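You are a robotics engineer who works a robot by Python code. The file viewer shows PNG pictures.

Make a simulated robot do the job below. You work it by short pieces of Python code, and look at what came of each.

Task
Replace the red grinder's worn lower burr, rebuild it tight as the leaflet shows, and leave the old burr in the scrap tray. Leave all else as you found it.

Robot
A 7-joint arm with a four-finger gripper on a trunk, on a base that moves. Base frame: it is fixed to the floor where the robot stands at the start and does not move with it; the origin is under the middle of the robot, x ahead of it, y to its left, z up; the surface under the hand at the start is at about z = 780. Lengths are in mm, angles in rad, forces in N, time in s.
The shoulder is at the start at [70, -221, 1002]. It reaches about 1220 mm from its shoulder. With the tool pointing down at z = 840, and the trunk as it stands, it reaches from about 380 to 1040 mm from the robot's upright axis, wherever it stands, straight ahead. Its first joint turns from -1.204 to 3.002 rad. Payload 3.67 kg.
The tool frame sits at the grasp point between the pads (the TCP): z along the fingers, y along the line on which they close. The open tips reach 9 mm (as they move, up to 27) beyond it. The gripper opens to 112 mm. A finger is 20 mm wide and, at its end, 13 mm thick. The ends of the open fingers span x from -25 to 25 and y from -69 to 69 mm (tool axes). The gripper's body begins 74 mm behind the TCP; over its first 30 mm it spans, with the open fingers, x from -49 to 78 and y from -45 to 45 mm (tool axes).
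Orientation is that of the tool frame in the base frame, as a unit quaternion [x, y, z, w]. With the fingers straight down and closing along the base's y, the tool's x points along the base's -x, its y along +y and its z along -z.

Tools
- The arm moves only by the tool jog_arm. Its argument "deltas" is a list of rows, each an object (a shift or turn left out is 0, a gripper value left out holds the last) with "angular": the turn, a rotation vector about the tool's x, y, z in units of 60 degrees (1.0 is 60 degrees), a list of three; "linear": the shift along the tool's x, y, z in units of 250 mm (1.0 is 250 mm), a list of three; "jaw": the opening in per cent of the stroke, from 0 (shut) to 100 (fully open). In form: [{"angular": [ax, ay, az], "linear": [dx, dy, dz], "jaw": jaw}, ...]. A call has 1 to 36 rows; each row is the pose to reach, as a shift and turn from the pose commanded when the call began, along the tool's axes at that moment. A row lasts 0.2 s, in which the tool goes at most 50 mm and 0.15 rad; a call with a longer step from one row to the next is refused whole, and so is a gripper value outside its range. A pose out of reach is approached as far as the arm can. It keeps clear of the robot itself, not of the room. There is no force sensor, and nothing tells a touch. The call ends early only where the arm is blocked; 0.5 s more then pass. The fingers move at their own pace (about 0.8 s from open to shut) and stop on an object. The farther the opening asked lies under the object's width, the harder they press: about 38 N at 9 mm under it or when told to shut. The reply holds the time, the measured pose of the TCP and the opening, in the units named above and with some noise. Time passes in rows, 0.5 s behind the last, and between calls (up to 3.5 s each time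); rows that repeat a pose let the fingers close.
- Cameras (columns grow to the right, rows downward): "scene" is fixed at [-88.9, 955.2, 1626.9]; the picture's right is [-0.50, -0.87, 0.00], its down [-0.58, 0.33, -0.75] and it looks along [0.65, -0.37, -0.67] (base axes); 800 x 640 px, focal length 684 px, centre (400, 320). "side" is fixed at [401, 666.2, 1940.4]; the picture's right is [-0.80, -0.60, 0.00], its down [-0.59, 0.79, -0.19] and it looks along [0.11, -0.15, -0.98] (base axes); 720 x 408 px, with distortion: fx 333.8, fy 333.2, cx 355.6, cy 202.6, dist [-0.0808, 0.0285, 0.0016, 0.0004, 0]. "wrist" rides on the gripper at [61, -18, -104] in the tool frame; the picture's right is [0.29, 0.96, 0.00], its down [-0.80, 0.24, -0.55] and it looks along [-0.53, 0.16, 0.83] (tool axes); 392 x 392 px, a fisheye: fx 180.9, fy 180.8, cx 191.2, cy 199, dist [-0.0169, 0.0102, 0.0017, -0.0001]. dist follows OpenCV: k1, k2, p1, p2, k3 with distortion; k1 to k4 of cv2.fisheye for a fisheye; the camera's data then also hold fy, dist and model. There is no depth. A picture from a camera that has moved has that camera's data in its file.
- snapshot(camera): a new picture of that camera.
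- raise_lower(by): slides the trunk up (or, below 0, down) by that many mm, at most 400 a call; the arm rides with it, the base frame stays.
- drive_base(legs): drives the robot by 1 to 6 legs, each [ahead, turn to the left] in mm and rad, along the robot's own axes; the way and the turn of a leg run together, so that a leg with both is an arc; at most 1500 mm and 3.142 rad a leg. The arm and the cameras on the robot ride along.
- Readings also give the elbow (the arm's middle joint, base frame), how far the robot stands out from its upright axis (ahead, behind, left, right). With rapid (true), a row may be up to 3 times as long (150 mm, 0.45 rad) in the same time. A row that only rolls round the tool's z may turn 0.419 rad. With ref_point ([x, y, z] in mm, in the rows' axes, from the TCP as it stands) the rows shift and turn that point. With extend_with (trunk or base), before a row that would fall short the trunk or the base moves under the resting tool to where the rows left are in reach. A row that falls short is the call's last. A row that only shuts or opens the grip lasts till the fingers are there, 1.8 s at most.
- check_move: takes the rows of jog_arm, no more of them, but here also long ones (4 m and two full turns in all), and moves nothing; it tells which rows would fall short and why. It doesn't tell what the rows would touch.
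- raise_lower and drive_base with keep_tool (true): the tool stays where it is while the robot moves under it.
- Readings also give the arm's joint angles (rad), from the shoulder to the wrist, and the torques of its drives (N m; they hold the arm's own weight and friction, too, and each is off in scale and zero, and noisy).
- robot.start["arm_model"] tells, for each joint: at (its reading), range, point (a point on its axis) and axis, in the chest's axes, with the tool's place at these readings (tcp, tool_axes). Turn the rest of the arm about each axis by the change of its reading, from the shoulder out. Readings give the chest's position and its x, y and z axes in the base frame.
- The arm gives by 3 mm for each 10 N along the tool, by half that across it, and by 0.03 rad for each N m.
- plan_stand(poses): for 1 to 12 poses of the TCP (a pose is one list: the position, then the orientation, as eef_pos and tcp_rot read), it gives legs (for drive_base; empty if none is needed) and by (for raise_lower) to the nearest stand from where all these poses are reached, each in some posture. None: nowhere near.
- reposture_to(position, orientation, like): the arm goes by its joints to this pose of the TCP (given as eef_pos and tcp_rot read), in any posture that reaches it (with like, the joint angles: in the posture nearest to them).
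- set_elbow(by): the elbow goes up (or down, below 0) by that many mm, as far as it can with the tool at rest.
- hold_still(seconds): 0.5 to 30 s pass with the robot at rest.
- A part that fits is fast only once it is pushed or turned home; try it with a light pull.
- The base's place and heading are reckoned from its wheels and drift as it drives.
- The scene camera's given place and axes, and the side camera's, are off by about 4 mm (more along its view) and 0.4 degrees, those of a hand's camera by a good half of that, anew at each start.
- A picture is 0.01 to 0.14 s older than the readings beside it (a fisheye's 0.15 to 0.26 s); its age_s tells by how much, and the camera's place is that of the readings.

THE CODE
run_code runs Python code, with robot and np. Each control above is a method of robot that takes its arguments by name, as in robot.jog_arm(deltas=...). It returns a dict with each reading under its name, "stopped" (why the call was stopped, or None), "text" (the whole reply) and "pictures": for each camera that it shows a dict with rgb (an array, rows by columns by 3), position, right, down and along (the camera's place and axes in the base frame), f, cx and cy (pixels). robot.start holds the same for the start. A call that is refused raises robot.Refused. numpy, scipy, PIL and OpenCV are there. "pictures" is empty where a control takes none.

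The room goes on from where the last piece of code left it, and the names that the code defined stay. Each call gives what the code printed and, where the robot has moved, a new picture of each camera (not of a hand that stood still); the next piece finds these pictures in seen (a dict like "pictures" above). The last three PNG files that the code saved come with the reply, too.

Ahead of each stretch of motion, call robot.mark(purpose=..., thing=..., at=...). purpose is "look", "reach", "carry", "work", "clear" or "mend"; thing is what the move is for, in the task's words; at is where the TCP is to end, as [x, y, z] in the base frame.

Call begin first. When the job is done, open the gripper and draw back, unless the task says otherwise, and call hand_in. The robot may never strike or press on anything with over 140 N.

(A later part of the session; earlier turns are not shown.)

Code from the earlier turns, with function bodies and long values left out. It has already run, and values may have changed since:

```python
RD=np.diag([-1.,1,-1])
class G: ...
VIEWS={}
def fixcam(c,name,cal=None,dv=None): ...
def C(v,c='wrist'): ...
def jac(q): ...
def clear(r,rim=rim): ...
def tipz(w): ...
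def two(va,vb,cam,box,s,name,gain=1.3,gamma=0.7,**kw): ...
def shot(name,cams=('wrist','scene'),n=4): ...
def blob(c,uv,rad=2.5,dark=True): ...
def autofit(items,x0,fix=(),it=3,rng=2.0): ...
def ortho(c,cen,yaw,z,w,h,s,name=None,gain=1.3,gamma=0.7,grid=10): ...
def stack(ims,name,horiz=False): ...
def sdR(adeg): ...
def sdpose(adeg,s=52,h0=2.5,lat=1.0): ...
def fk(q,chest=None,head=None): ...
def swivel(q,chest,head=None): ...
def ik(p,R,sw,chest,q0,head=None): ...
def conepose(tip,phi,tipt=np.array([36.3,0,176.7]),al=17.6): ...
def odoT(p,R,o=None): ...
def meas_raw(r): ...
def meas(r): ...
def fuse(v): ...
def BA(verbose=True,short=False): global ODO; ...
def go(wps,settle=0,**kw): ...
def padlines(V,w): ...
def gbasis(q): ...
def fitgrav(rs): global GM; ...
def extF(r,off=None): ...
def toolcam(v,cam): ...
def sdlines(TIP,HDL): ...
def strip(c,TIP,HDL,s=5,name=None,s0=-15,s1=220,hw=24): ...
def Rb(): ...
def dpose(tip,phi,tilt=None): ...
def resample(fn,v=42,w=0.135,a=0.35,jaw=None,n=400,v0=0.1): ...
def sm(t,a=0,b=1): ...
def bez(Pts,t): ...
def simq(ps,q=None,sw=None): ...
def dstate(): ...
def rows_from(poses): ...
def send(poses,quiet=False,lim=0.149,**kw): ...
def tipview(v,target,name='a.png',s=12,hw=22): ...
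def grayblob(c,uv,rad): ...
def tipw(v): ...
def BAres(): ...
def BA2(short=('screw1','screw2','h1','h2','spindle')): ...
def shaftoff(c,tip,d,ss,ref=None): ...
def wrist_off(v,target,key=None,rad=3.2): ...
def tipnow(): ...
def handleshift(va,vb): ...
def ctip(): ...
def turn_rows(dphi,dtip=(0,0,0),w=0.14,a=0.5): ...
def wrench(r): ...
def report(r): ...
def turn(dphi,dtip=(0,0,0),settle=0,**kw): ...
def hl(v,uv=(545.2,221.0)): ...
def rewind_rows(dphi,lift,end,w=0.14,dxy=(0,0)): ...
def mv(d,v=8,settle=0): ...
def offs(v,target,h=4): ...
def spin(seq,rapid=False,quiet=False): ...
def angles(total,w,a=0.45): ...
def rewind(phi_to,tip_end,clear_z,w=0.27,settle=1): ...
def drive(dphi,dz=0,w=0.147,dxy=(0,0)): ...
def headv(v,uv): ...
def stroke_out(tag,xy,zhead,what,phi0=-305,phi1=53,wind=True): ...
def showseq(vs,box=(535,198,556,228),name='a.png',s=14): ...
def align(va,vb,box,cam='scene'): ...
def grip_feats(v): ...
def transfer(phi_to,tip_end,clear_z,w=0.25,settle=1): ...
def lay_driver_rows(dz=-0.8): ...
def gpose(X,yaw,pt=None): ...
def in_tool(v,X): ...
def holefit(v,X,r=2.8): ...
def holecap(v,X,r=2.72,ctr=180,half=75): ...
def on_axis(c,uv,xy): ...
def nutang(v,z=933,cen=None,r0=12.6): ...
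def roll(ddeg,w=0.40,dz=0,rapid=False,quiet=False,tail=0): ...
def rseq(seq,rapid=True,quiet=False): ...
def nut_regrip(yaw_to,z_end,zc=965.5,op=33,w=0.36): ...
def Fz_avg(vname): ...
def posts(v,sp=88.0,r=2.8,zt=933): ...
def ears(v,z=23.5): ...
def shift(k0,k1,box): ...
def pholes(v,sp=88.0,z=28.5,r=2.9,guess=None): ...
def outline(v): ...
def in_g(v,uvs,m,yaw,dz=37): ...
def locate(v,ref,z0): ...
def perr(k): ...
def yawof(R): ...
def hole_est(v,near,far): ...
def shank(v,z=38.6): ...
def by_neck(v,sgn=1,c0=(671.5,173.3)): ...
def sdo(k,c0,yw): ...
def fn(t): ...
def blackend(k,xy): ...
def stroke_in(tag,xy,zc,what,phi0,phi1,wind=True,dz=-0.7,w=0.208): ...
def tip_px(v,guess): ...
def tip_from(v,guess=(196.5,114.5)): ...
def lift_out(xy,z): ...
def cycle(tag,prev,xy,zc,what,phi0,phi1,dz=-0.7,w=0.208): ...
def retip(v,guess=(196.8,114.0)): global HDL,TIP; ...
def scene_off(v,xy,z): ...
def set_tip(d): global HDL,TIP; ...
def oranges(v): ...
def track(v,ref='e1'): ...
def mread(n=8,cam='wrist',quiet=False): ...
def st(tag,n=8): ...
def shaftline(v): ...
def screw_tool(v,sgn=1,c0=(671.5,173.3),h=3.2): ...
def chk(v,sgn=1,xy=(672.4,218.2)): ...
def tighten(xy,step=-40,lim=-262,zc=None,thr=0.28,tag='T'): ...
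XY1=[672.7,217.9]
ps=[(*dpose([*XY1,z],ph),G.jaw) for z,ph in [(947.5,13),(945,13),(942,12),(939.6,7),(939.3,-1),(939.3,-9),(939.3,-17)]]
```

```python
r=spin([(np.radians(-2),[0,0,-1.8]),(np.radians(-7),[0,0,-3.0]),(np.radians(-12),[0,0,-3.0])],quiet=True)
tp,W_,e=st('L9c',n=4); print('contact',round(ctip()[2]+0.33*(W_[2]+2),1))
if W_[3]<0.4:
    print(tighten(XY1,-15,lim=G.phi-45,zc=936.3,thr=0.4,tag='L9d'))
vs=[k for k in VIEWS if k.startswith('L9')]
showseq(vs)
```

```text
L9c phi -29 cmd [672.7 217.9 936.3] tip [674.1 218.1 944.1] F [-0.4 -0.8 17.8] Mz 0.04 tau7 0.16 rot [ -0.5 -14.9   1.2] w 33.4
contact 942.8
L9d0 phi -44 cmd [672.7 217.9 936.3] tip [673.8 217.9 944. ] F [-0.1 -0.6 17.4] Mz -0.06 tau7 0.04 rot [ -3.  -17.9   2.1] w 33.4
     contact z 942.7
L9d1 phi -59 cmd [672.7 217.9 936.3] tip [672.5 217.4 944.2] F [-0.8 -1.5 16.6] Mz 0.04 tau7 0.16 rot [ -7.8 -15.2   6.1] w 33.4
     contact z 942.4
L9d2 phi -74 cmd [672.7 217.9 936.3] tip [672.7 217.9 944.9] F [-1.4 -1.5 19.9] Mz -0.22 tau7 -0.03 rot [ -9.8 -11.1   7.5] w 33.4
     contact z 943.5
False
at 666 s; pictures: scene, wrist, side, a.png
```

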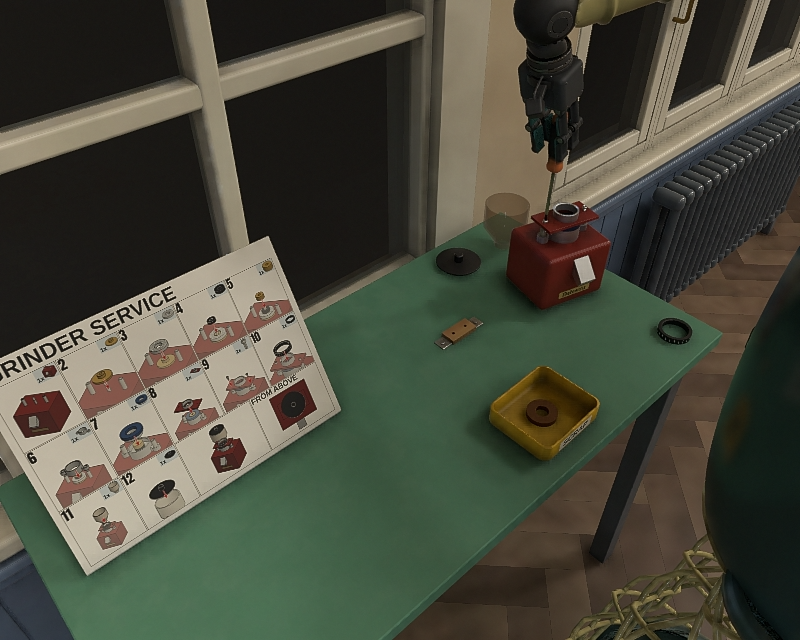

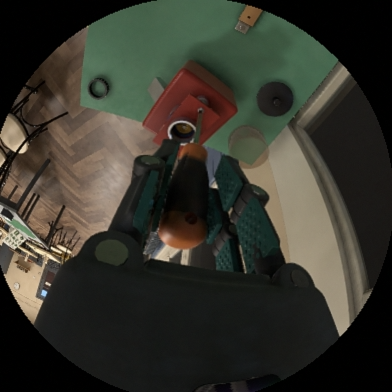

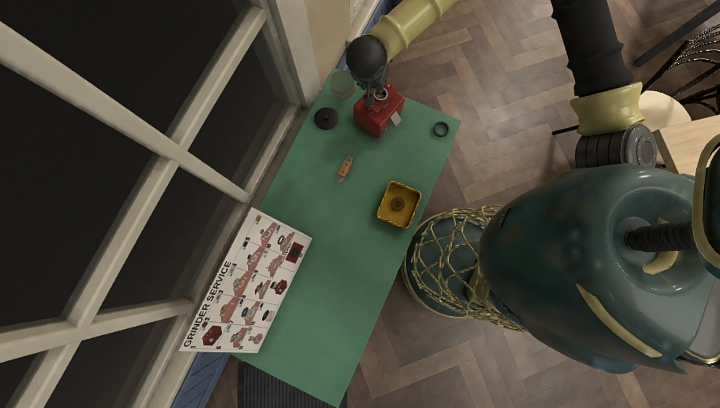

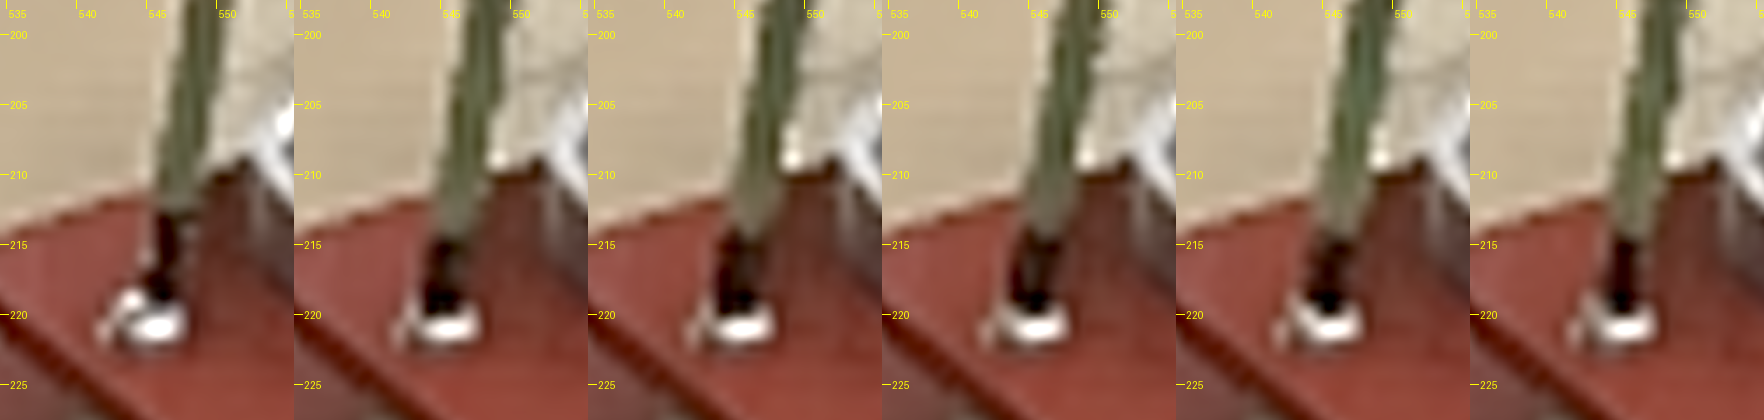

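```python
def headpix(v,x0=540,x1=550,y0=219,y1=225):
    im=np.asarray(VIEWS[v]['scene']['rgb'],float); ref=im[225:229,546:552].mean((0,1))
    return im[y0:y1,x0:x1]
np.set_printoptions(linewidth=200)
vs=['s1a','s1b','e12','L6b','L7a','L7b','L7c','L8a','L8c','L8d','L8e','L8f0','L8f1','L8f2','L8f3','L9a','L9b','L9c','L9d0','L9d1','L9d2']
for v in vs:
    a=headpix(v)[...,1]
    print(f'{v:5s}',' | '.join(' '.join(f'{int(x):3d}' for x in a[k,1:9]) for k in (1,2,3,4)))
```

```text
s1a    31  35  79 121  94 124  93  23 |  32  72  43  92 171 195 127  27 |  28  29  19  38  58  45  37  18 |  32  33  28  32  29  31  25  23
s1b    29  34  70 122  98  86  93  20 |  30  72  45  86 164 186 126  24 |  26  29  21  34  54  43  38  17 |  31  30  27  30  28  30  24  24
e12    29  33  86 120 106 107 128  24 |  25  42  54  75 150  82  38  17 |  26  25  25  35 116  31  24  17 |  31  27  22  24  33  21  23  26
L6b    30  30 122  42  37  44  76  20 |  26  13  55  99 191 209  65  19 |  28  28  16  32  46  49  26  18 |  32  30  26  26  23  24  24  20
L7a    33  29 112  74  46  67  79  19 |  29  13  49  95 186 204  63  22 |  30  31  12  30  45  51  25  22 |  33  32  27  26  23  21  22  26
L7b    31  37  73  54  82  51  34  17 |  28  24  41  94 198 242 122  26 |  28  27  16  29  47  53  27  19 |  31  30  29  29  25  24  22  24
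L7c    27  76 150  81  37  56  55  17 |  28  86 122 136 197 250 126  24 |  25  60  70  43  53  59  33  14 |  30  26  27  30  35  26  24  16
L8a    28  63 109  67  88  54  60  19 |  30  83  90 133 200 254 128  26 |  27  60  56  40  54  62  34  18 |  31  30  28  27  34  25  20  22
L8c    31  71 138  78  51  56  58  16 |  28  87 121 144 206 255 131  27 |  27  61  72  34  56  59  34  18 |  31  28  29  24  32  23  23  20
L8d    29  72 142  72  43  59  95  21 |  25  80 138 137 220 246 125  24 |  24  50  99  63  54  53  28  16 |  30  25  31  35  32  24  20  21
L8e    29  82 163  41  37  61  56  16 |  29 103 153 146 207 247 120  25 |  24  47  83  43  51  54  30  20 |  32  25  28  27  31  24  22  26
L8f0   29  34  80  34  39  45  94  21 |  30  92  37 106 208 214 122  25 |  28  55  12  27  56  46  28  16 |  32  30  27  24  31  26  19  25
L8f1   29  36  85  15  36  51  69  14 |  33  90  47 103 203 240 134  32 |  26  54  19  37  64  54  35  23 |  31  28  25  27  32  27  22  25
L8f2   29  37 100  20  38  54  74  16 |  31  70  46 110 207 254 144  27 |  27  51  15  30  71  57  38  18 |  31  31  25  32  34  27  27  25
L8f3   30  38  99  24  28  42  71  18 |  33  91  49 101 173 202 117  23 |  26  53  20  44  65  46  36  20 |  31  30  26  31  34  26  24  23
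L9a    30  37  92  61  88 102 103  21 |  34  91  42  99 191 246 128  23 |  28  53  15  41  68  58  38  14 |  33  31  27  23  35  31  26  18
L9b    31  38  91  19  34  45  89  18 |  30  70  52 111 190 207 136  25 |  29  54  20  39  66  48  36  17 |  32  31  25  30  30  28  22  22
L9c    28  36  79  17  37  47  90  18 |  31  71  54 110 201 216 141  27 |  26  54  21  37  70  50  34  16 |  31  30  22  30  29  27  24  21
L9d0   29  36  75  77  38  44  90  18 |  31  71  52 105 198 218 142  29 |  25  53  23  34  70  51  33  20 |  30  29  27  28  29  28  24  22
L9d1   29  33  72 128  41  42  91  19 |  29  72  45  99 186 209 138  28 |  26  54  20  41  67  50  35  20 |  30  29  24  31  30  30  24  24
L9d2   29  34  66  76  35  42  88  19 |  25  73  45  99 188 209 136  27 |  26  52  22  47  67  49  36  15 |  31  30  24  33  33  22  25  25
at 666 s; pictures: none, as the robot has not moved
```

```python
ks=list(VIEWS.keys()); i=ks.index('s1a')
for v in ks[i:i+22]:
    V=VIEWS[v]
    if 'scene' not in V: print(v,'-'); continue
    a=headpix(v,y0=217,y1=225)[...,1]; r=V['r']; W_=wrench(r)
    RDm=V['R']@Rb().T@RD; ph=np.degrees(np.arctan2(RDm[1,0],RDm[0,0]))
    print(f'{v:5s} t{r["time_s"]:6.1f} ph{ph:5.0f} F{W_[2]:5.1f} Mz{W_[3]:5.2f}',' | '.join(' '.join(f'{int(x):3d}' for x in a[k,1:9]) for k in (3,4,5)))
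showseq([v for v in ks[i:i+22] if 'scene' in VIEWS[v]][:8],s=11)
```

```text
s1a   t  63.6 ph   88 F -2.5 Mz-0.01  31  35  79 121  94 124  93  23 |  32  72  43  92 171 195 127  27 |  28  29  19  38  58  45  37  18
s1b   t  64.7 ph   88 F -2.2 Mz-0.04  29  34  70 122  98  86  93  20 |  30  72  45  86 164 186 126  24 |  26  29  21  34  54  43  38  17
s1c   t  65.5 ph   88 F  7.5 Mz 0.02  28  36  80  70  39  47  74  17 |  29  73  50 106 205 223 120  25 |  25  28  23  49  63  49  35  18
s1d   t  68.5 ph  178 F  6.7 Mz-0.04  29  34  78  60  40  51  74  17 |  28  70  47 107 210 243 134  27 |  26  53  23  46  67  55  33  13
s1e   t  74.8 ph   48 F  5.4 Mz 0.14  32  41  85  31  46  47  37  18 |  31  24  45 110 232 220 110  24 |  30  32  15  28  53  44  27  16
s1f   t  84.5 ph   88 F -2.0 Mz-0.12  32  36  76 137  56  55  43  15 |  30  21  35  99 218 214 107  25 |  30  31  16  34  51  46  27  22
s1g   t  85.3 ph   88 F -2.7 Mz 0.08  32  36  69 131  56  56  43   8 |  29  21  36 101 219 215 109  26 |  30  31  17  36  54  48  24  21
s1h   t  86.4 ph   88 F 14.4 Mz 0.10  31  39  76  38  36  53  44  17 |  29  24  45 107 200 220 110  22 |  29  31  18  39  46  47  28  23
s1i   t  88.8 ph  158 F 12.0 Mz-0.03  28  54 116  40  46  54  31  15 |  30  82  94 129 234 240 121  26 |  25  30  60  40  58  51  32  19
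s1j   t  95.8 ph   53 F 10.4 Mz 0.01  32  32  86  67  64 122  76  19 |  27  27  35  65 138 155  38  17 |  29  31  20  25  36  35  15  19
s1k   t  96.6 ph   53 F -2.5 Mz 0.05  33  28  70 161  86 118  99  24 |  28  31  26  60 127 141  50  17 |  30  31  20  23  34  31  29  20
s1l   t 102.2 ph   55 F -4.2 Mz-0.09  29  26  69 159  79  92  85  16 |  25  25  26  56 117 117  38  17 |  29  27  18  21  28  23  27  24
s1me  t 112.4 ph   53 F  9.0 Mz 0.06  32  34  59 110 202 229 183  37 |  25  26  29  36  85  52  48  12 |  28  26  28  54 179  39  18  17
s1m   t 113.3 ph   53 F -2.5 Mz-0.01  32  33  46  98 188 218 176  36 |  27  40  25  33  86  52  44  14 |  28  28  28  58 193  43  19  18
s1ne  t 126.4 ph   53 F  9.8 Mz-0.07  26  36  59 100 229 242 146  28 |  26  26  50  47  73  62  37  15 |  29  28  23  19  17  18  22  18
s1n   t 127.5 ph   53 F -1.3 Mz 0.03  27  31  36  93 199 213 132  24 |  27  29  37  42  63  51  32  15 |  30  29  25  20  21   6  22  19
s1oe  t 140.4 ph   53 F  9.8 Mz-0.03  25  31  40  59 125 141  62  10 |  25  25  35  29  60  83  28  13 |  26  25  20  70 205 103  23  18
s1o   t 141.4 ph   53 F -2.9 Mz 0.00  27  29  30  51 108 121  53  12 |  26  29  35  32  85  81  25  12 |  29  29  23  65 190 101  24  21
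s1pe  t 154.5 ph   53 F 10.7 Mz 0.02  26  44  59  66 104  98  62  11 |  25  27  39  39  65  33  22  14 |  28  27  20  66 224  76  22  20
s1p   t 155.5 ph   53 F -1.4 Mz 0.06  26  28  49  53  84  83  51  13 |  26  27  50  35  47  29  21  18 |  29  28  35  16   3   8  25  25
s1qe  t 168.9 ph   53 F  7.4 Mz 0.12  26  44  59  62 104  93  61  12 |  26  27  42  30  61  29  22  14 |  27  27  22  64 226  76  23  23
s1q   t 169.7 ph   53 F -1.8 Mz 0.03  26  27  31  31  79  57  53  11 |  27  26  33  58 168 133  26  13 |  28  28  24  63 141 127  28  21
at 666 s; pictures: a.png
```

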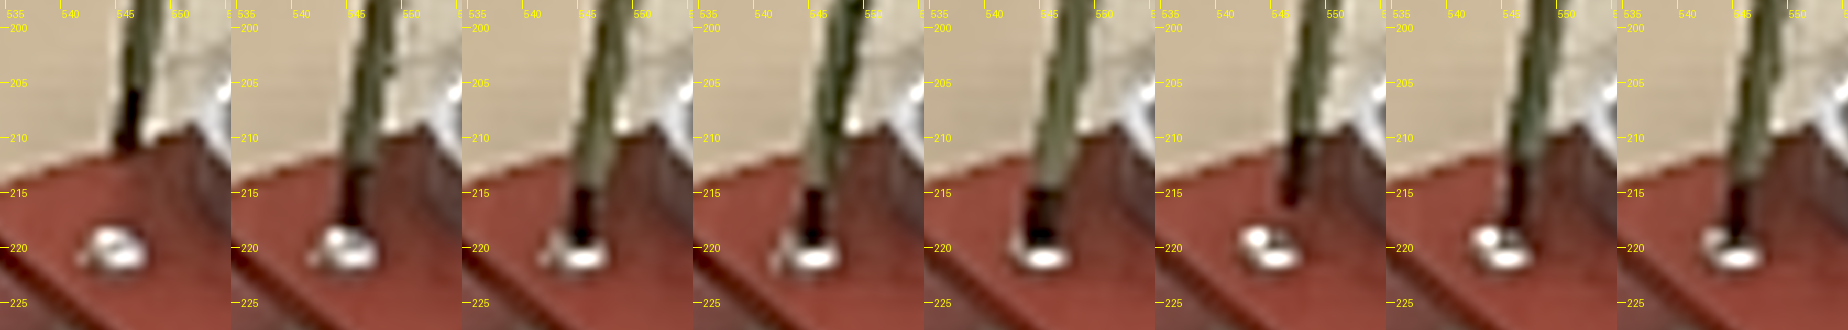

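```python
robot.mark(purpose='work',thing='last firm twist on the left cross screw',at=dpose([*XY1,932],G.phi-40)[0].tolist())
A=angles(np.radians(-40),0.12)
r=spin([(0,[0,0,-2.5])]+[(th,[0,0,-4.5]) for th in A],quiet=True)
tp,W_,e=st('L9e',n=8); print('contact',round(ctip()[2]+0.33*(W_[2]+2),1))
def hp(v,**k):
    a=headpix(v,**k)[...,1]; print(f'{v:5s}',' | '.join(' '.join(f'{int(x):3d}' for x in a[k,1:9]) for k in (1,2,3,4)))
for v in ['s1a','L9d2','L9e']: hp(v)
print(track('L9e'),shaftline('L9e')[0])
```

```text
L9e phi -114 cmd [672.7 217.9 931.8] tip [673.2 218.7 942.9] F [-0.8 -0.6 25.3] Mz 0.22 tau7 0.31 rot [-7.4 -1.7 13.5] w 33.4
contact 940.8
s1a    31  35  79 121  94 124  93  23 |  32  72  43  92 171 195 127  27 |  28  29  19  38  58  45  37  18 |  32  33  28  32  29  31  25  23
L9d2   29  34  66  76  35  42  88  19 |  25  73  45  99 188 209 136  27 |  26  52  22  47  67  49  36  15 |  31  30  24  33  33  22  25  25
L9e    28  36  71  15  34  43  88  19 |  32  91  50 105 189 209 121  24 |  26  53  20  39  69  52  34  19 |  30  29  27  23  30  32  22  25
(array([ 37.25,   0.69, 169.06]), array([-19.04,  -0.97, -14.24])) 0.6447963800904768
at 668 s; pictures: scene, wrist, side
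```

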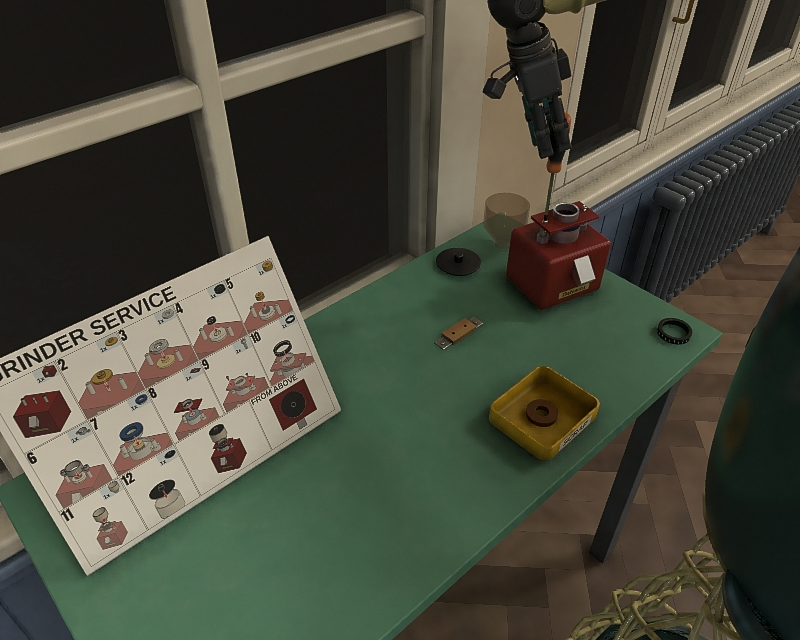

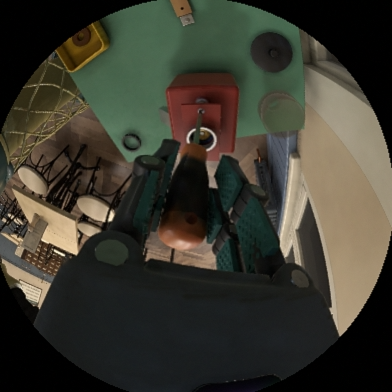

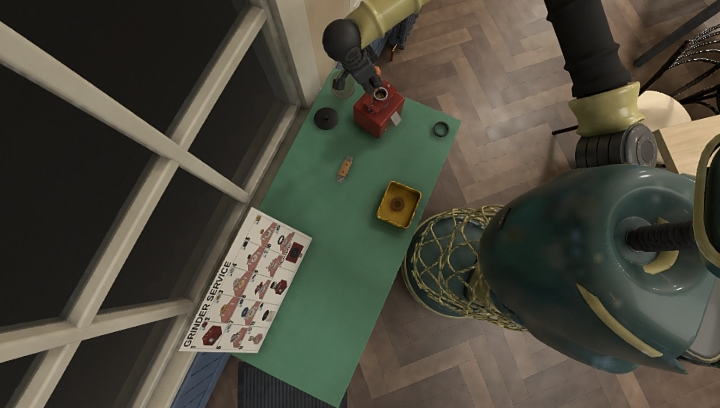

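```python
XY2=[668.8,130.1]
robot.mark(purpose='carry',thing='screwdriver to the right cross screw',at=dpose([*XY2,953],8)[0].tolist())
t0=ctip(); A=angles(np.radians(8-G.phi),0.17); N=len(A); e=np.array([*XY2,953])-t0
seq=[(0,[0,0,8]),(0,[0,0,18])]
for i,th in enumerate(A):
    t=(i+1)/N; f=sm(t,0.08,0.88); z=950+(967-950)*sm(t,-0.1,0.22)+(953-967)*sm(t,0.78,1.03)
    seq.append((th,[e[0]*f,e[1]*f,z-t0[2]]))
seq+=[(A[-1],e)]*2
for th,d in seq: print(round(np.degrees(th)),(t0+d).round(1),end='; ')
r=spin(seq,rapid=True)
chk('R1a',-1,(668.6,130.2))
tipview('R1a',np.array([668.6,130.2,947]),'b.png',s=16,hw=16)
```

```text
0 [672.7 217.9 939.8]; 0 [672.7 217.9 949.8]; 4 [672.7 217.9 959.4]; 13 [672.6 216.4 964.5]; 23 [672.4 211.3 967. ]; 32 [672.1 203.5 967. ]; 42 [671.6 193.6 967. ]; 51 [671.1 182.4 967. ]; 61 [670.6 170.7 967. ]; 71 [670.1 159.2 967. ]; 80 [669.6 148.7 967. ]; 90 [669.2 139.8 967. ]; 99 [668.9 133.5 967. ]; 109 [668.8 130.3 963.8]; 118 [668.8 130.1 958. ]; 122 [668.8 130.1 953.6]; 122 [668.8 130.1 953. ]; 122 [668.8 130.1 953. ]; t 672.0  cmd [668.8 130.1 953. ] meas [668.62 131.79 951.71] rot [ 4. -1. -1.] w 33.4 F [ 0.4 -0.1 -1.9] Mz 0.03 
      q [2.068, 1.157, 1.189, 2.241, 1.473, 1.351, -2.058] elbow [357.6, -309.2, 1355.7] 1250.9
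R1a phi 8 cmd [668.8 130.1 953. ] tip [668.5 131.3 951.9] F [ 0.4 -0.1 -1.9] Mz 0.03 tau7 0.15 rot [ 4.  -1.2 -1.5] w 33.4
   shaft 0.29 screw across 0.49 inplane 0.83 depth 13.45 e 0.27 scene -1.3 n_w [ 0.31 -0.95 -0.  ] m_w [ 0.95  0.31 -0.  ] track [ 37.7   0.4 168.9]
tip by readings [668.51 131.27 951.95]
at 672 s; pictures: scene, wrist, side, b.png
```

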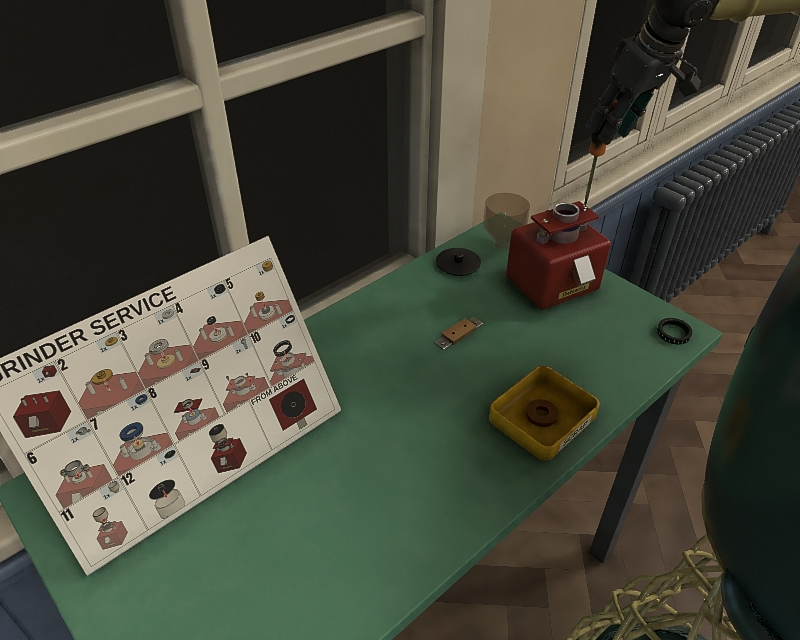

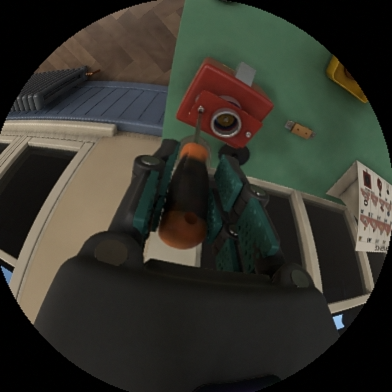

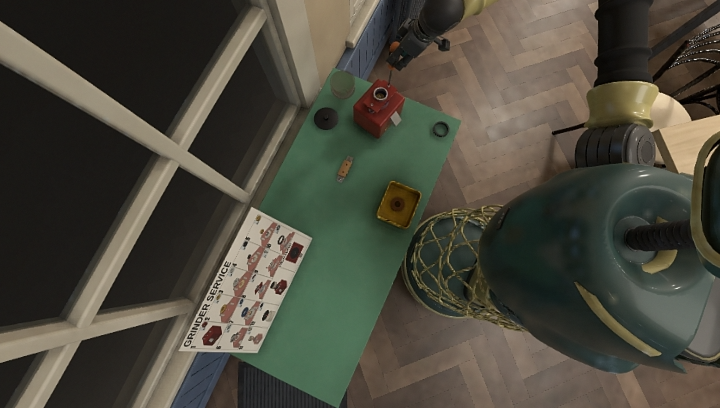

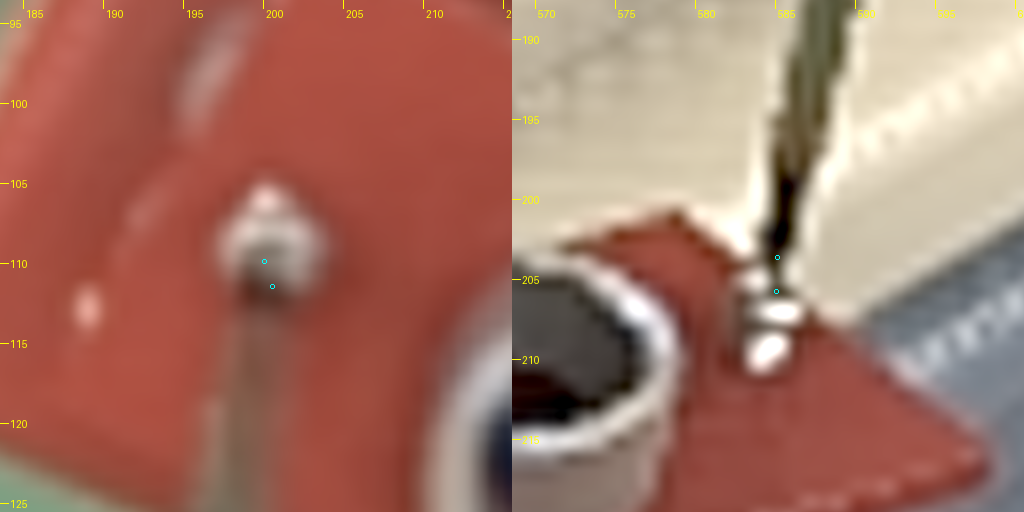

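```python
XY2=[669.0,130.4]; DEG2=0
def hp2(v):
    im=np.asarray(VIEWS[v]['scene']['rgb'],float)[...,1]
    print(f'{v:5s}',' | '.join(' '.join(f'{int(x):3d}' for x in im[k,582:588]) for k in range(206,212)))
def after(v):
    chk(v,-1,(668.6,130.2)); W_=wrench(G.last); print('   contact',round(ctip()[2]+0.33*(W_[2]+2),1)); hp2(v)
r=stroke_in('R1b',XY2,943.3,'right cross screw',8,-262,wind=False,dz=-0.5,w=0.18); DEG2+=270
after('R1b')
BOX2=(575,188,596,218)
ks=list(VIEWS.keys()); S2=[k for k in ks if k.startswith('s2') and 'scene' in VIEWS[k]]; print(S2)
for k in S2: hp2(k)
showseq(['R1a','R1b']+S2[:2]+S2[-2:],BOX2)
```

```text
t 678.6  cmd [669.  130.4 942.8] meas [669.26 130.88 946.96] rot [10. -2.  3.] w 33.4 F [-0.2 -0.7  9. ] Mz -0.02 
      q [2.19, 1.15, 0.974, 1.984, 2.044, 1.22, 2.258] elbow [348.9, -311.8, 1374.5] 1249.2
R1b phi -262 cmd [669.  130.4 942.8] tip [669.4 131.5 947.3] F [-0.2 -0.7  9. ] Mz -0.02 tau7 0.06 rot [10.7 -2.4  2.1] w 33.4
   shaft 0.29 screw across 0.61 inplane 0.22 depth 7.14 e 0.36 scene -1.48 n_w [ 0.95  0.31 -0.  ] m_w [-0.31  0.95 -0.  ] track [ 43.1   2.5 167.4]
   contact 946.4
R1b    79 131  22  36  50 135 |  48  40  93 208 209  80 |  40  17  59  64  46  22 |  26  31 132 116  27  28 |  14  49 197 105  33  28 |  18  21  45  28  23  28
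['s2a', 's2b', 's2ce', 's2c', 's2de', 's2d', 's2ee', 's2e', 's2fe', 's2f', 's2ge', 's2g', 's2he', 's2h']
s2a    30  33  42  65 133 137 |  74 126 157  51  48 109 |  84  74  66  56 146  37 |  40  60 162 209 150  33 |  20  21  40  48  47  26 |  31  34  33  31  29  27
s2b    38   7   0  12  58 145 |  87  10   0   0  42 111 |  94  50  23  51 139  35 |  44  61 144 188 133  32 |  20  20  35  44  41  25 |  29  31  30  28  28  26
s2ce   38   7   0   5  54 140 |  59   7   0  18  54  84 |  32  64  68 130 205  49 |  11  43 102 151  72  22 |  27  21  30  41  44  28 |  25  30  35  28  28  28
s2c    28  65 126  51 130 130 |  68 254  58  36  71  77 |  21  71  89 127 225  50 |   7  39 116 150  85  23 |  32  24  40  48  56  27 |  31  31  32  29  28  27
s2de   41   4   0   2  50 136 |  98  29  25  50  78  80 |  39  62 158 248 219  50 |   9  21  59  59  54  23 |  40  24  66  20  27  29 |  28  23  31  29  27  29
s2d    45 178 102  56 120 130 |  90 190 101  56  78  78 |  32  62 146 240 215  48 |   7  16  54  58  59  23 |  40  22  65  20  27  29 |  28  24  33  31  28  29
s2ee   63  25   0   0  54 129 |  81  83  30  59 147  79 |  15  41 139 254 176  40 |  40  16  42  59  44  24 |  34  22  23   9  28  31 |  23  21  34  32  28  29
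s2e    66 195 157  42 113 132 |  70  81 127  56 141  80 |  11  33 127 247 173  38 |  39  16  38  55  44  22 |  34  24  23   8  29  29 |  22  21  33  32  29  28
s2fe   83  16   0  35  49 129 |  61  37  54 190 196 109 |  50  25  55 145  57  27 |  44  18  79 118  31  24 |  25  59 213 123  31  27 |  19  18  52  31  24  28
s2f    77 159 102  48  74 130 |  54  40  45 174 189 110 |  49  27  55 142  50  27 |  48  22  66  96  27  25 |  27  40 176  98  29  28 |  21  20  47  30  24  28
s2ge   79  60  18  45  47 128 |  65  43 128 235 212  99 |  42  15  38  50  45  26 |  42  37 164 116  34  26 |  29  48 188  77  27  29 |  24  21  47  26  25  30
s2g    72  47 109  61  69 113 |  63  33 114 229 214  96 |  42  17  42  52  43  24 |  38  34 179 156  39  24 |  26  38 191 100  28  29 |  21  20  49  29  24  30
s2he   94  31  19  48  75 130 |  59  67 138 239 203  91 |  34  24  52  55  54  25 |  43  62 151 119  31  25 |  25  70 178  98  26  28 |  23  17  44  29  26  30
s2h    33  70 189  52  47 113 |  92  32  98 199 223 137 |  49  17  35  46  49  36 |  44  34 114  39  26  26 |  33  41 179 105  32  27 |  27  19  45  31  26  29
at 679 s; pictures: scene, wrist, side, a.png
```

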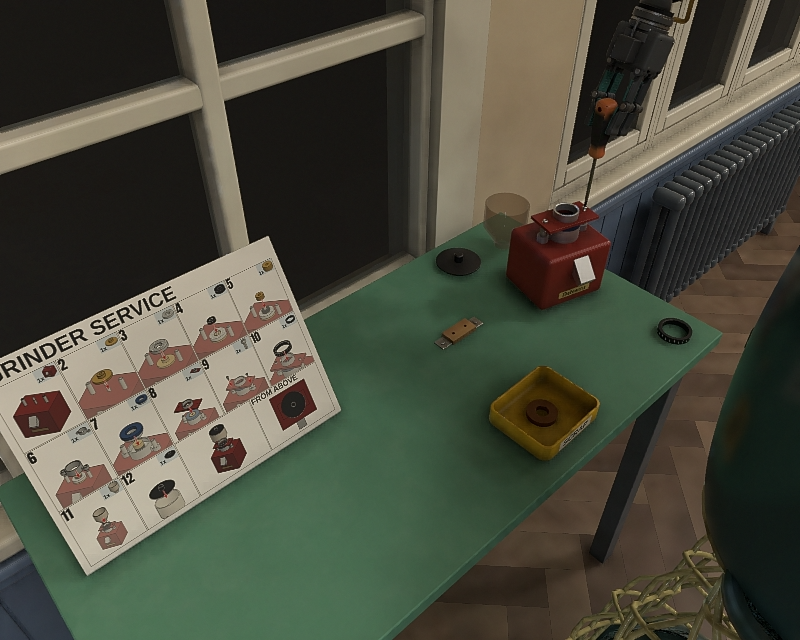

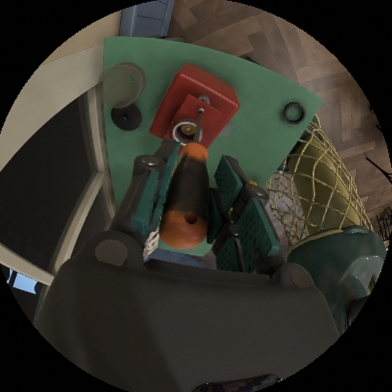

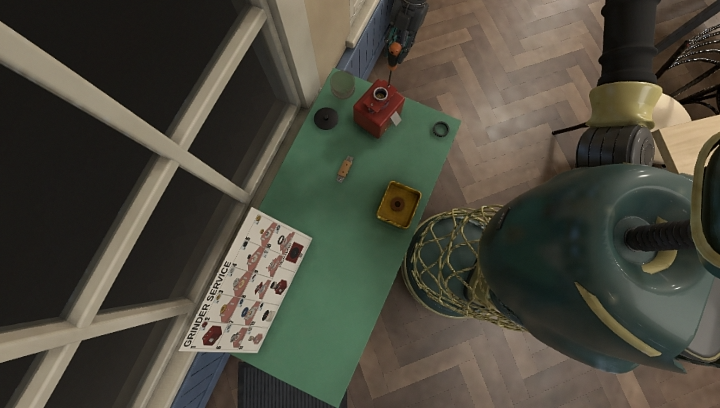

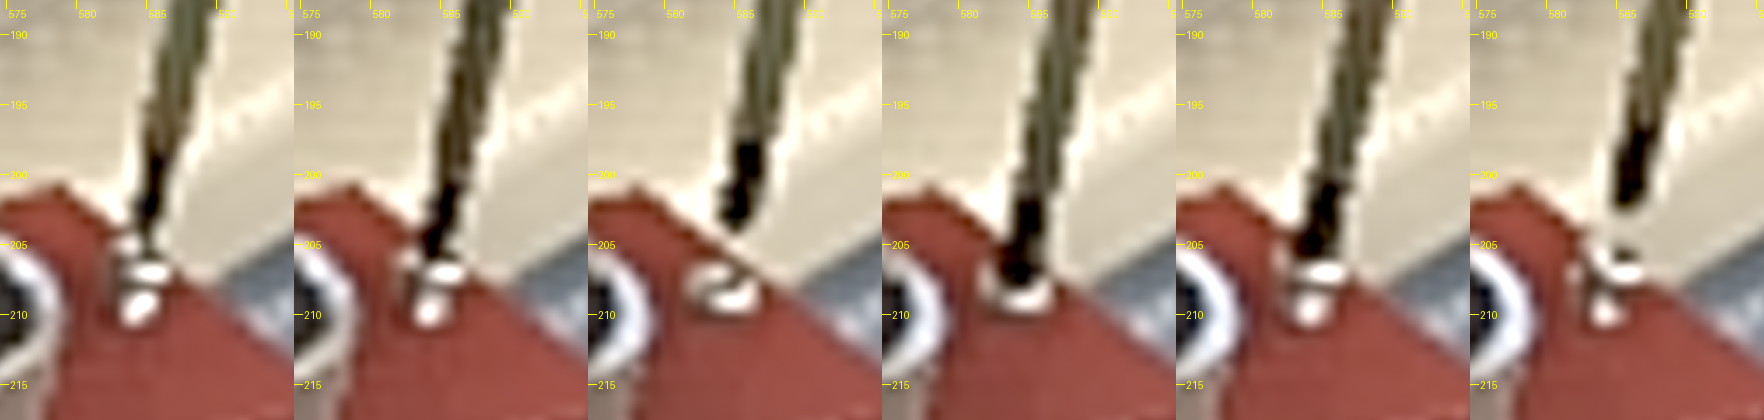

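```python
def wind(xy,zh,what,phi=8,w=0.27):
    robot.mark(purpose='work',thing='wind the wrist back for the next stroke on the '+what,at=dpose([*xy,zh],phi)[0].tolist())
    t0=ctip(); A=angles(np.radians(phi-G.phi),w); e=np.array([*xy,zh])-t0; up=e[2]+2.5; N=len(A)
    seq=[(0,[0,0,up*0.5]),(0,[0,0,up*0.95])]
    for i,th in enumerate(A):
        f=sm((i+1)/N,0.2,0.9); g=sm((i+1-(N-3))/3)
        seq.append((th,[e[0]*f,e[1]*f,up+(e[2]-up)*g*0.6]))
    seq+=[(A[-1],e)]*2
    return spin(seq,rapid=True)
wind(XY2,952.5,'right cross screw')
chk('R2a',-1,(668.6,130.2))
tipview('R2a',np.array([668.6,130.2,946.5]),'b.png',s=16,hw=16)
```

```text
t 683.4  cmd [669.  130.4 952.5] meas [669.84 130.61 952.  ] rot [ 2. -1.  3.] w 33.4 F [ 0.2  0.1 -1.6] Mz 0.18 
      q [2.044, 1.159, 1.223, 2.238, 1.473, 1.368, -2.063] elbow [361.6, -312.8, 1347.0] 1249.0
R2a phi 8 cmd [669.  130.4 952.5] tip [669.9 130.8 951.9] F [ 0.2  0.1 -1.6] Mz 0.18 tau7 0.27 rot [ 1.7 -1.2  1.8] w 33.4
   shaft 0.32 screw across 0.82 inplane -0.46 depth 12.37 e 0.19 scene -1.74 n_w [ 0.31 -0.95 -0.  ] m_w [ 0.95  0.31 -0.  ] track [ 38.2   0.2 168.8]
tip by readings [669.95 130.79 951.85]
at 683 s; pictures: scene, wrist, side, b.png
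```

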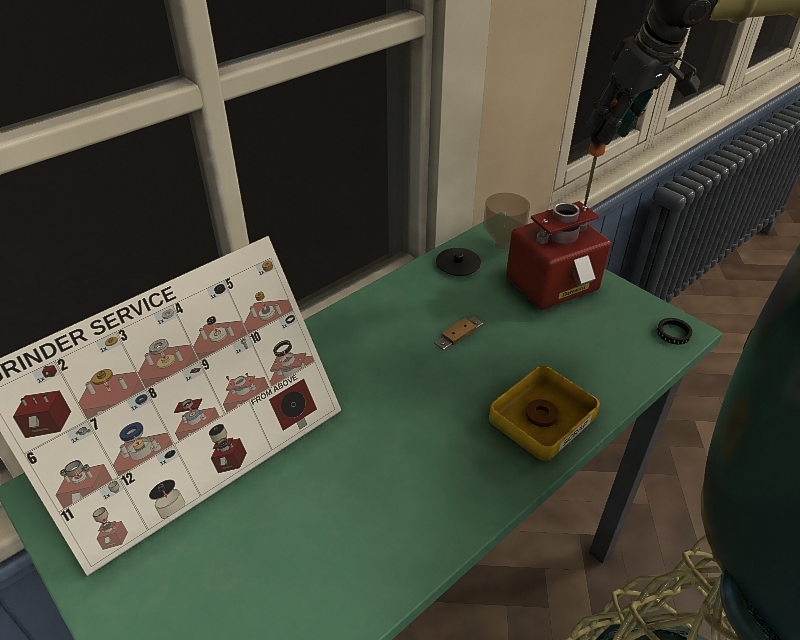

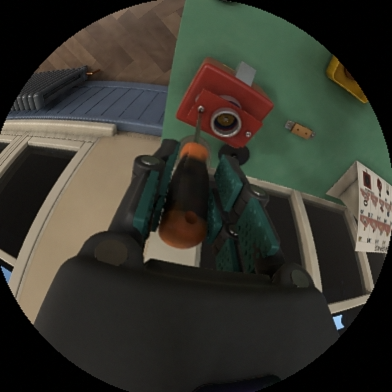

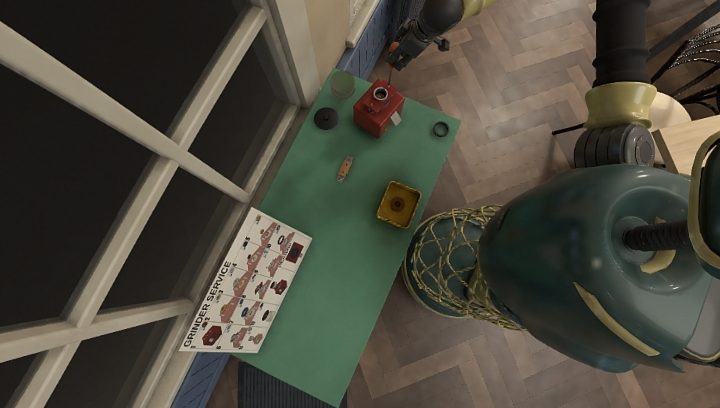

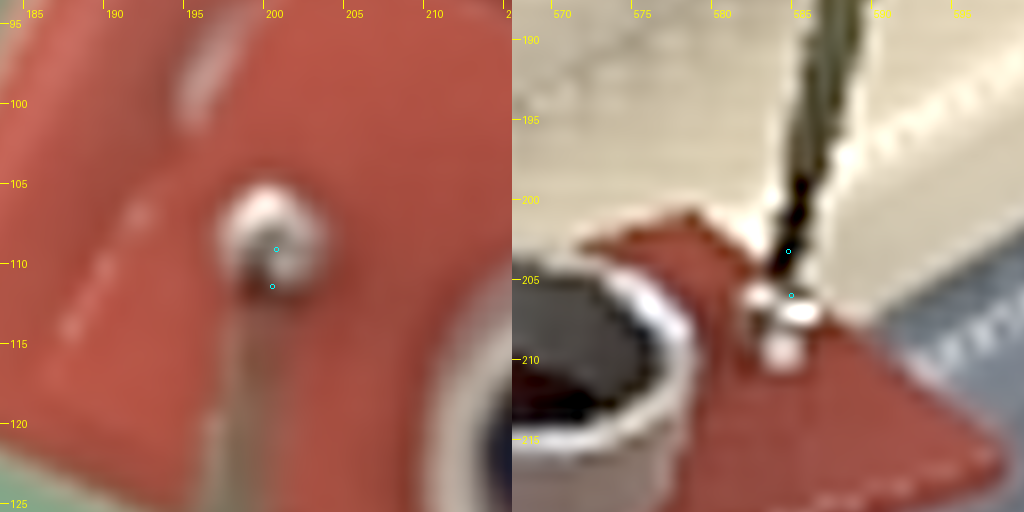

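```python
XY2=[668.6,130.6]
def cyc(n,zc,zh,zmax):
    global DEG2
    r=stroke_in(f'R{n}b',XY2,zc,'right cross screw',8,-262,wind=False,dz=-0.5,w=0.18); DEG2+=270
    after(f'R{n}b'); zcon=ctip()[2]+0.33*(wrench(G.last)[2]+2)
    if zcon<zmax:
        wind(XY2,zh,'right cross screw'); chk(f'R{n+1}a',-1,(668.6,130.2)); hp2(f'R{n+1}a')
        tipview(f'R{n+1}a',np.array([668.6,130.2,zh-6]),'b.png',s=16,hw=16)
    else: tipview(f'R{n}b',np.array([668.6,130.2,zh-6]),'b.png',s=16,hw=16)
cyc(2,943.0,952,947.2)
```

```text
t 690.1  cmd [668.6 130.6 942.5] meas [669.28 131.76 947.23] rot [  9. -12.   1.] w 33.4 F [1.1 0.3 8.2] Mz -0.05 
      q [2.152, 1.159, 1.019, 1.993, 2.016, 1.23, 2.274] elbow [354.9, -315.3, 1366.9] 1253.4
R2b phi -262 cmd [668.6 130.6 942.5] tip [669.6 132.1 947.2] F [1.1 0.3 8.2] Mz -0.05 tau7 0.09 rot [  7.6 -11.1   1.6] w 33.4
   shaft -0.0 screw across -0.65 inplane -0.38 depth 5.96 e 0.34 scene -1.52 n_w [ 0.95  0.31 -0.  ] m_w [-0.31  0.95 -0.  ] track [ 44.    2.4 167.2]
   contact 945.9
R2b    47  32   0  13  72 128 |  28  30  32 112 215  75 |  10  29  94 141  91  24 |  17  15  77  38  23  25 |  16  50 201 120  36  28 |  19  21  47  33  22  27
t 695.1  cmd [668.6 130.6 952. ] meas [669.21 130.05 951.37] rot [ 2.  1. -3.] w 33.4 F [ 0.4  0.1 -2.4] Mz 0.03 
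      q [2.03, 1.159, 1.236, 2.238, 1.47, 1.374, -2.058] elbow [363.7, -312.7, 1346.0] 1249.2
R3a phi 8 cmd [668.6 130.6 952. ] tip [668.9 130.  951.5] F [ 0.4  0.1 -2.4] Mz 0.03 tau7 0.12 rot [ 1.9  2.  -3.9] w 33.4
   shaft -0.15 screw across 1.55 inplane 0.8 depth 11.6 e 0.28 scene -0.23 n_w [ 0.31 -0.95 -0.  ] m_w [ 0.95  0.31 -0.  ] track [ 38.6   0.4 168.7]
R3a    45 127 194  37  84 136 |  21  31  49 111 213  76 |   9  22  80 135  85  22 |  16  18  81  40  23  25 |  14  52 209 134  36  29 |  18  22  49  34  22  27
tip by readings [668.94 130.04 951.5 ]
at 695 s; pictures: scene, wrist, side, b.png
```

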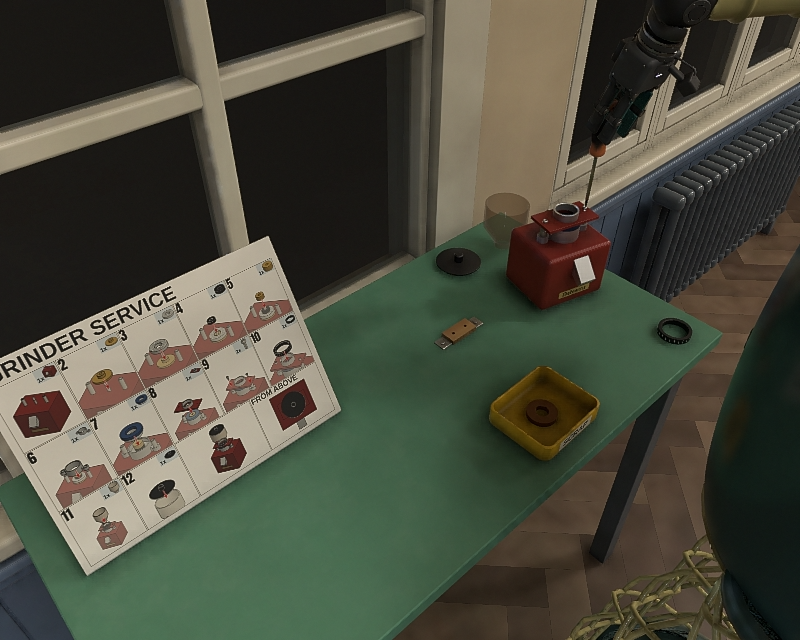

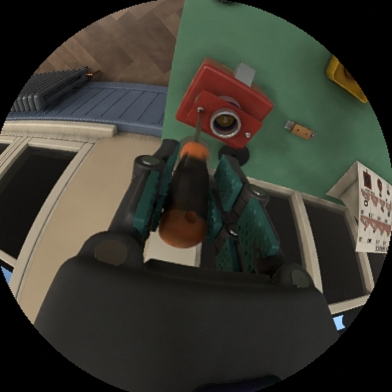

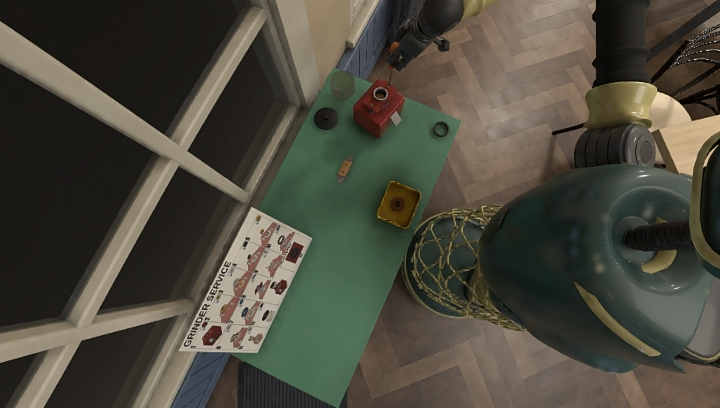

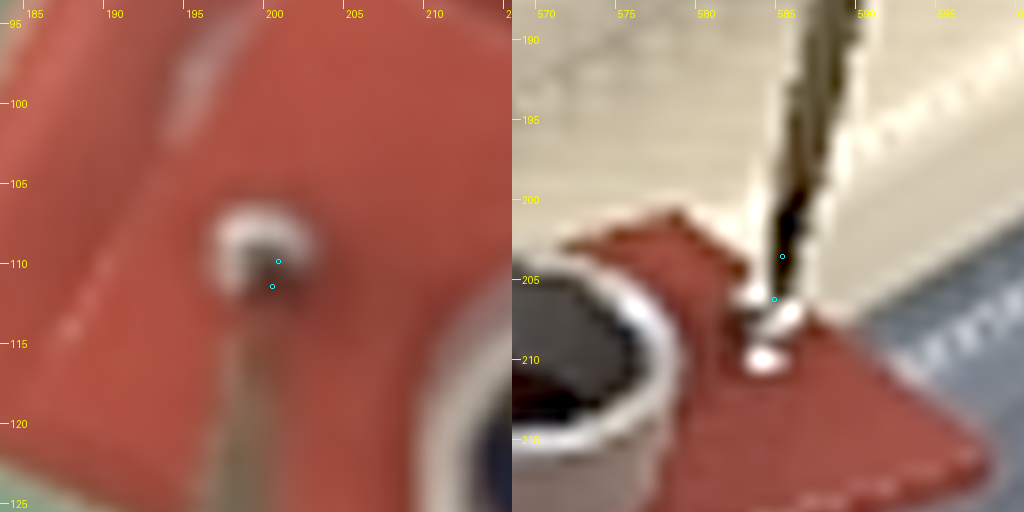

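```python
XY2=[668.9,130.6]
cyc(3,942.5,951.5,946.7)
```

```text
t 701.5  cmd [668.9 130.6 942. ] meas [670.25 131.19 945.2 ] rot [ 7. -3.  8.] w 33.4 F [-0.2 -0.9  7.6] Mz 0.02 
      q [2.126, 1.161, 1.056, 1.984, 2.016, 1.251, 2.274] elbow [351.0, -313.5, 1359.3] 1250.0
R3b phi -262 cmd [668.9 130.6 942. ] tip [670.7 131.4 945.3] F [-0.2 -0.9  7.6] Mz 0.02 tau7 0.11 rot [ 5.8 -3.8  7.5] w 33.4
   shaft -0.14 screw across 0.7 inplane 1.4 depth 9.53 e 0.34 scene -1.7 n_w [ 0.95  0.31 -0.  ] m_w [-0.31  0.95 -0.  ] track [ 43.7   1.6 167.2]
   contact 945.2
R3b    49  59   0   0  72 136 |  55  68  27  58 151  48 |  42  45 139 252 181  39 |  19  13  46  55  42  24 |  16  44 158 109  33  28 |  19  22  40  31  23  28
t 706.3  cmd [668.9 130.6 951.5] meas [668.17 132.3  951.03] rot [ 2.  3. -1.] w 33.4 F [ 0.4 -0.  -1.8] Mz 0.04 
      q [2.049, 1.157, 1.208, 2.238, 1.471, 1.361, -2.058] elbow [361.4, -308.6, 1349.9] 1251.1
R4a phi 8 cmd [668.9 130.6 951.5] tip [668.5 131.4 951.2] F [ 0.4 -0.  -1.8] Mz 0.04 tau7 0.1 rot [ 2.2  2.6 -1.3] w 33.4
   shaft -0.27 screw across 0.14 inplane 1.53 depth 12.04 e 0.22 scene -0.24 n_w [ 0.31 -0.95 -0.  ] m_w [ 0.95  0.31 -0.  ] track [ 38.6   0.7 168.7]
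R4a    50 152 163  25  72 136 |  46  97  69  56 149  49 |  39  40 129 246 175  38 |  27  20  48  54  37  24 |  16  45 163 115  34  28 |  19  23  40  32  23  27
tip by readings [668.54 131.41 951.23]
at 706 s; pictures: scene, wrist, side, b.png
```

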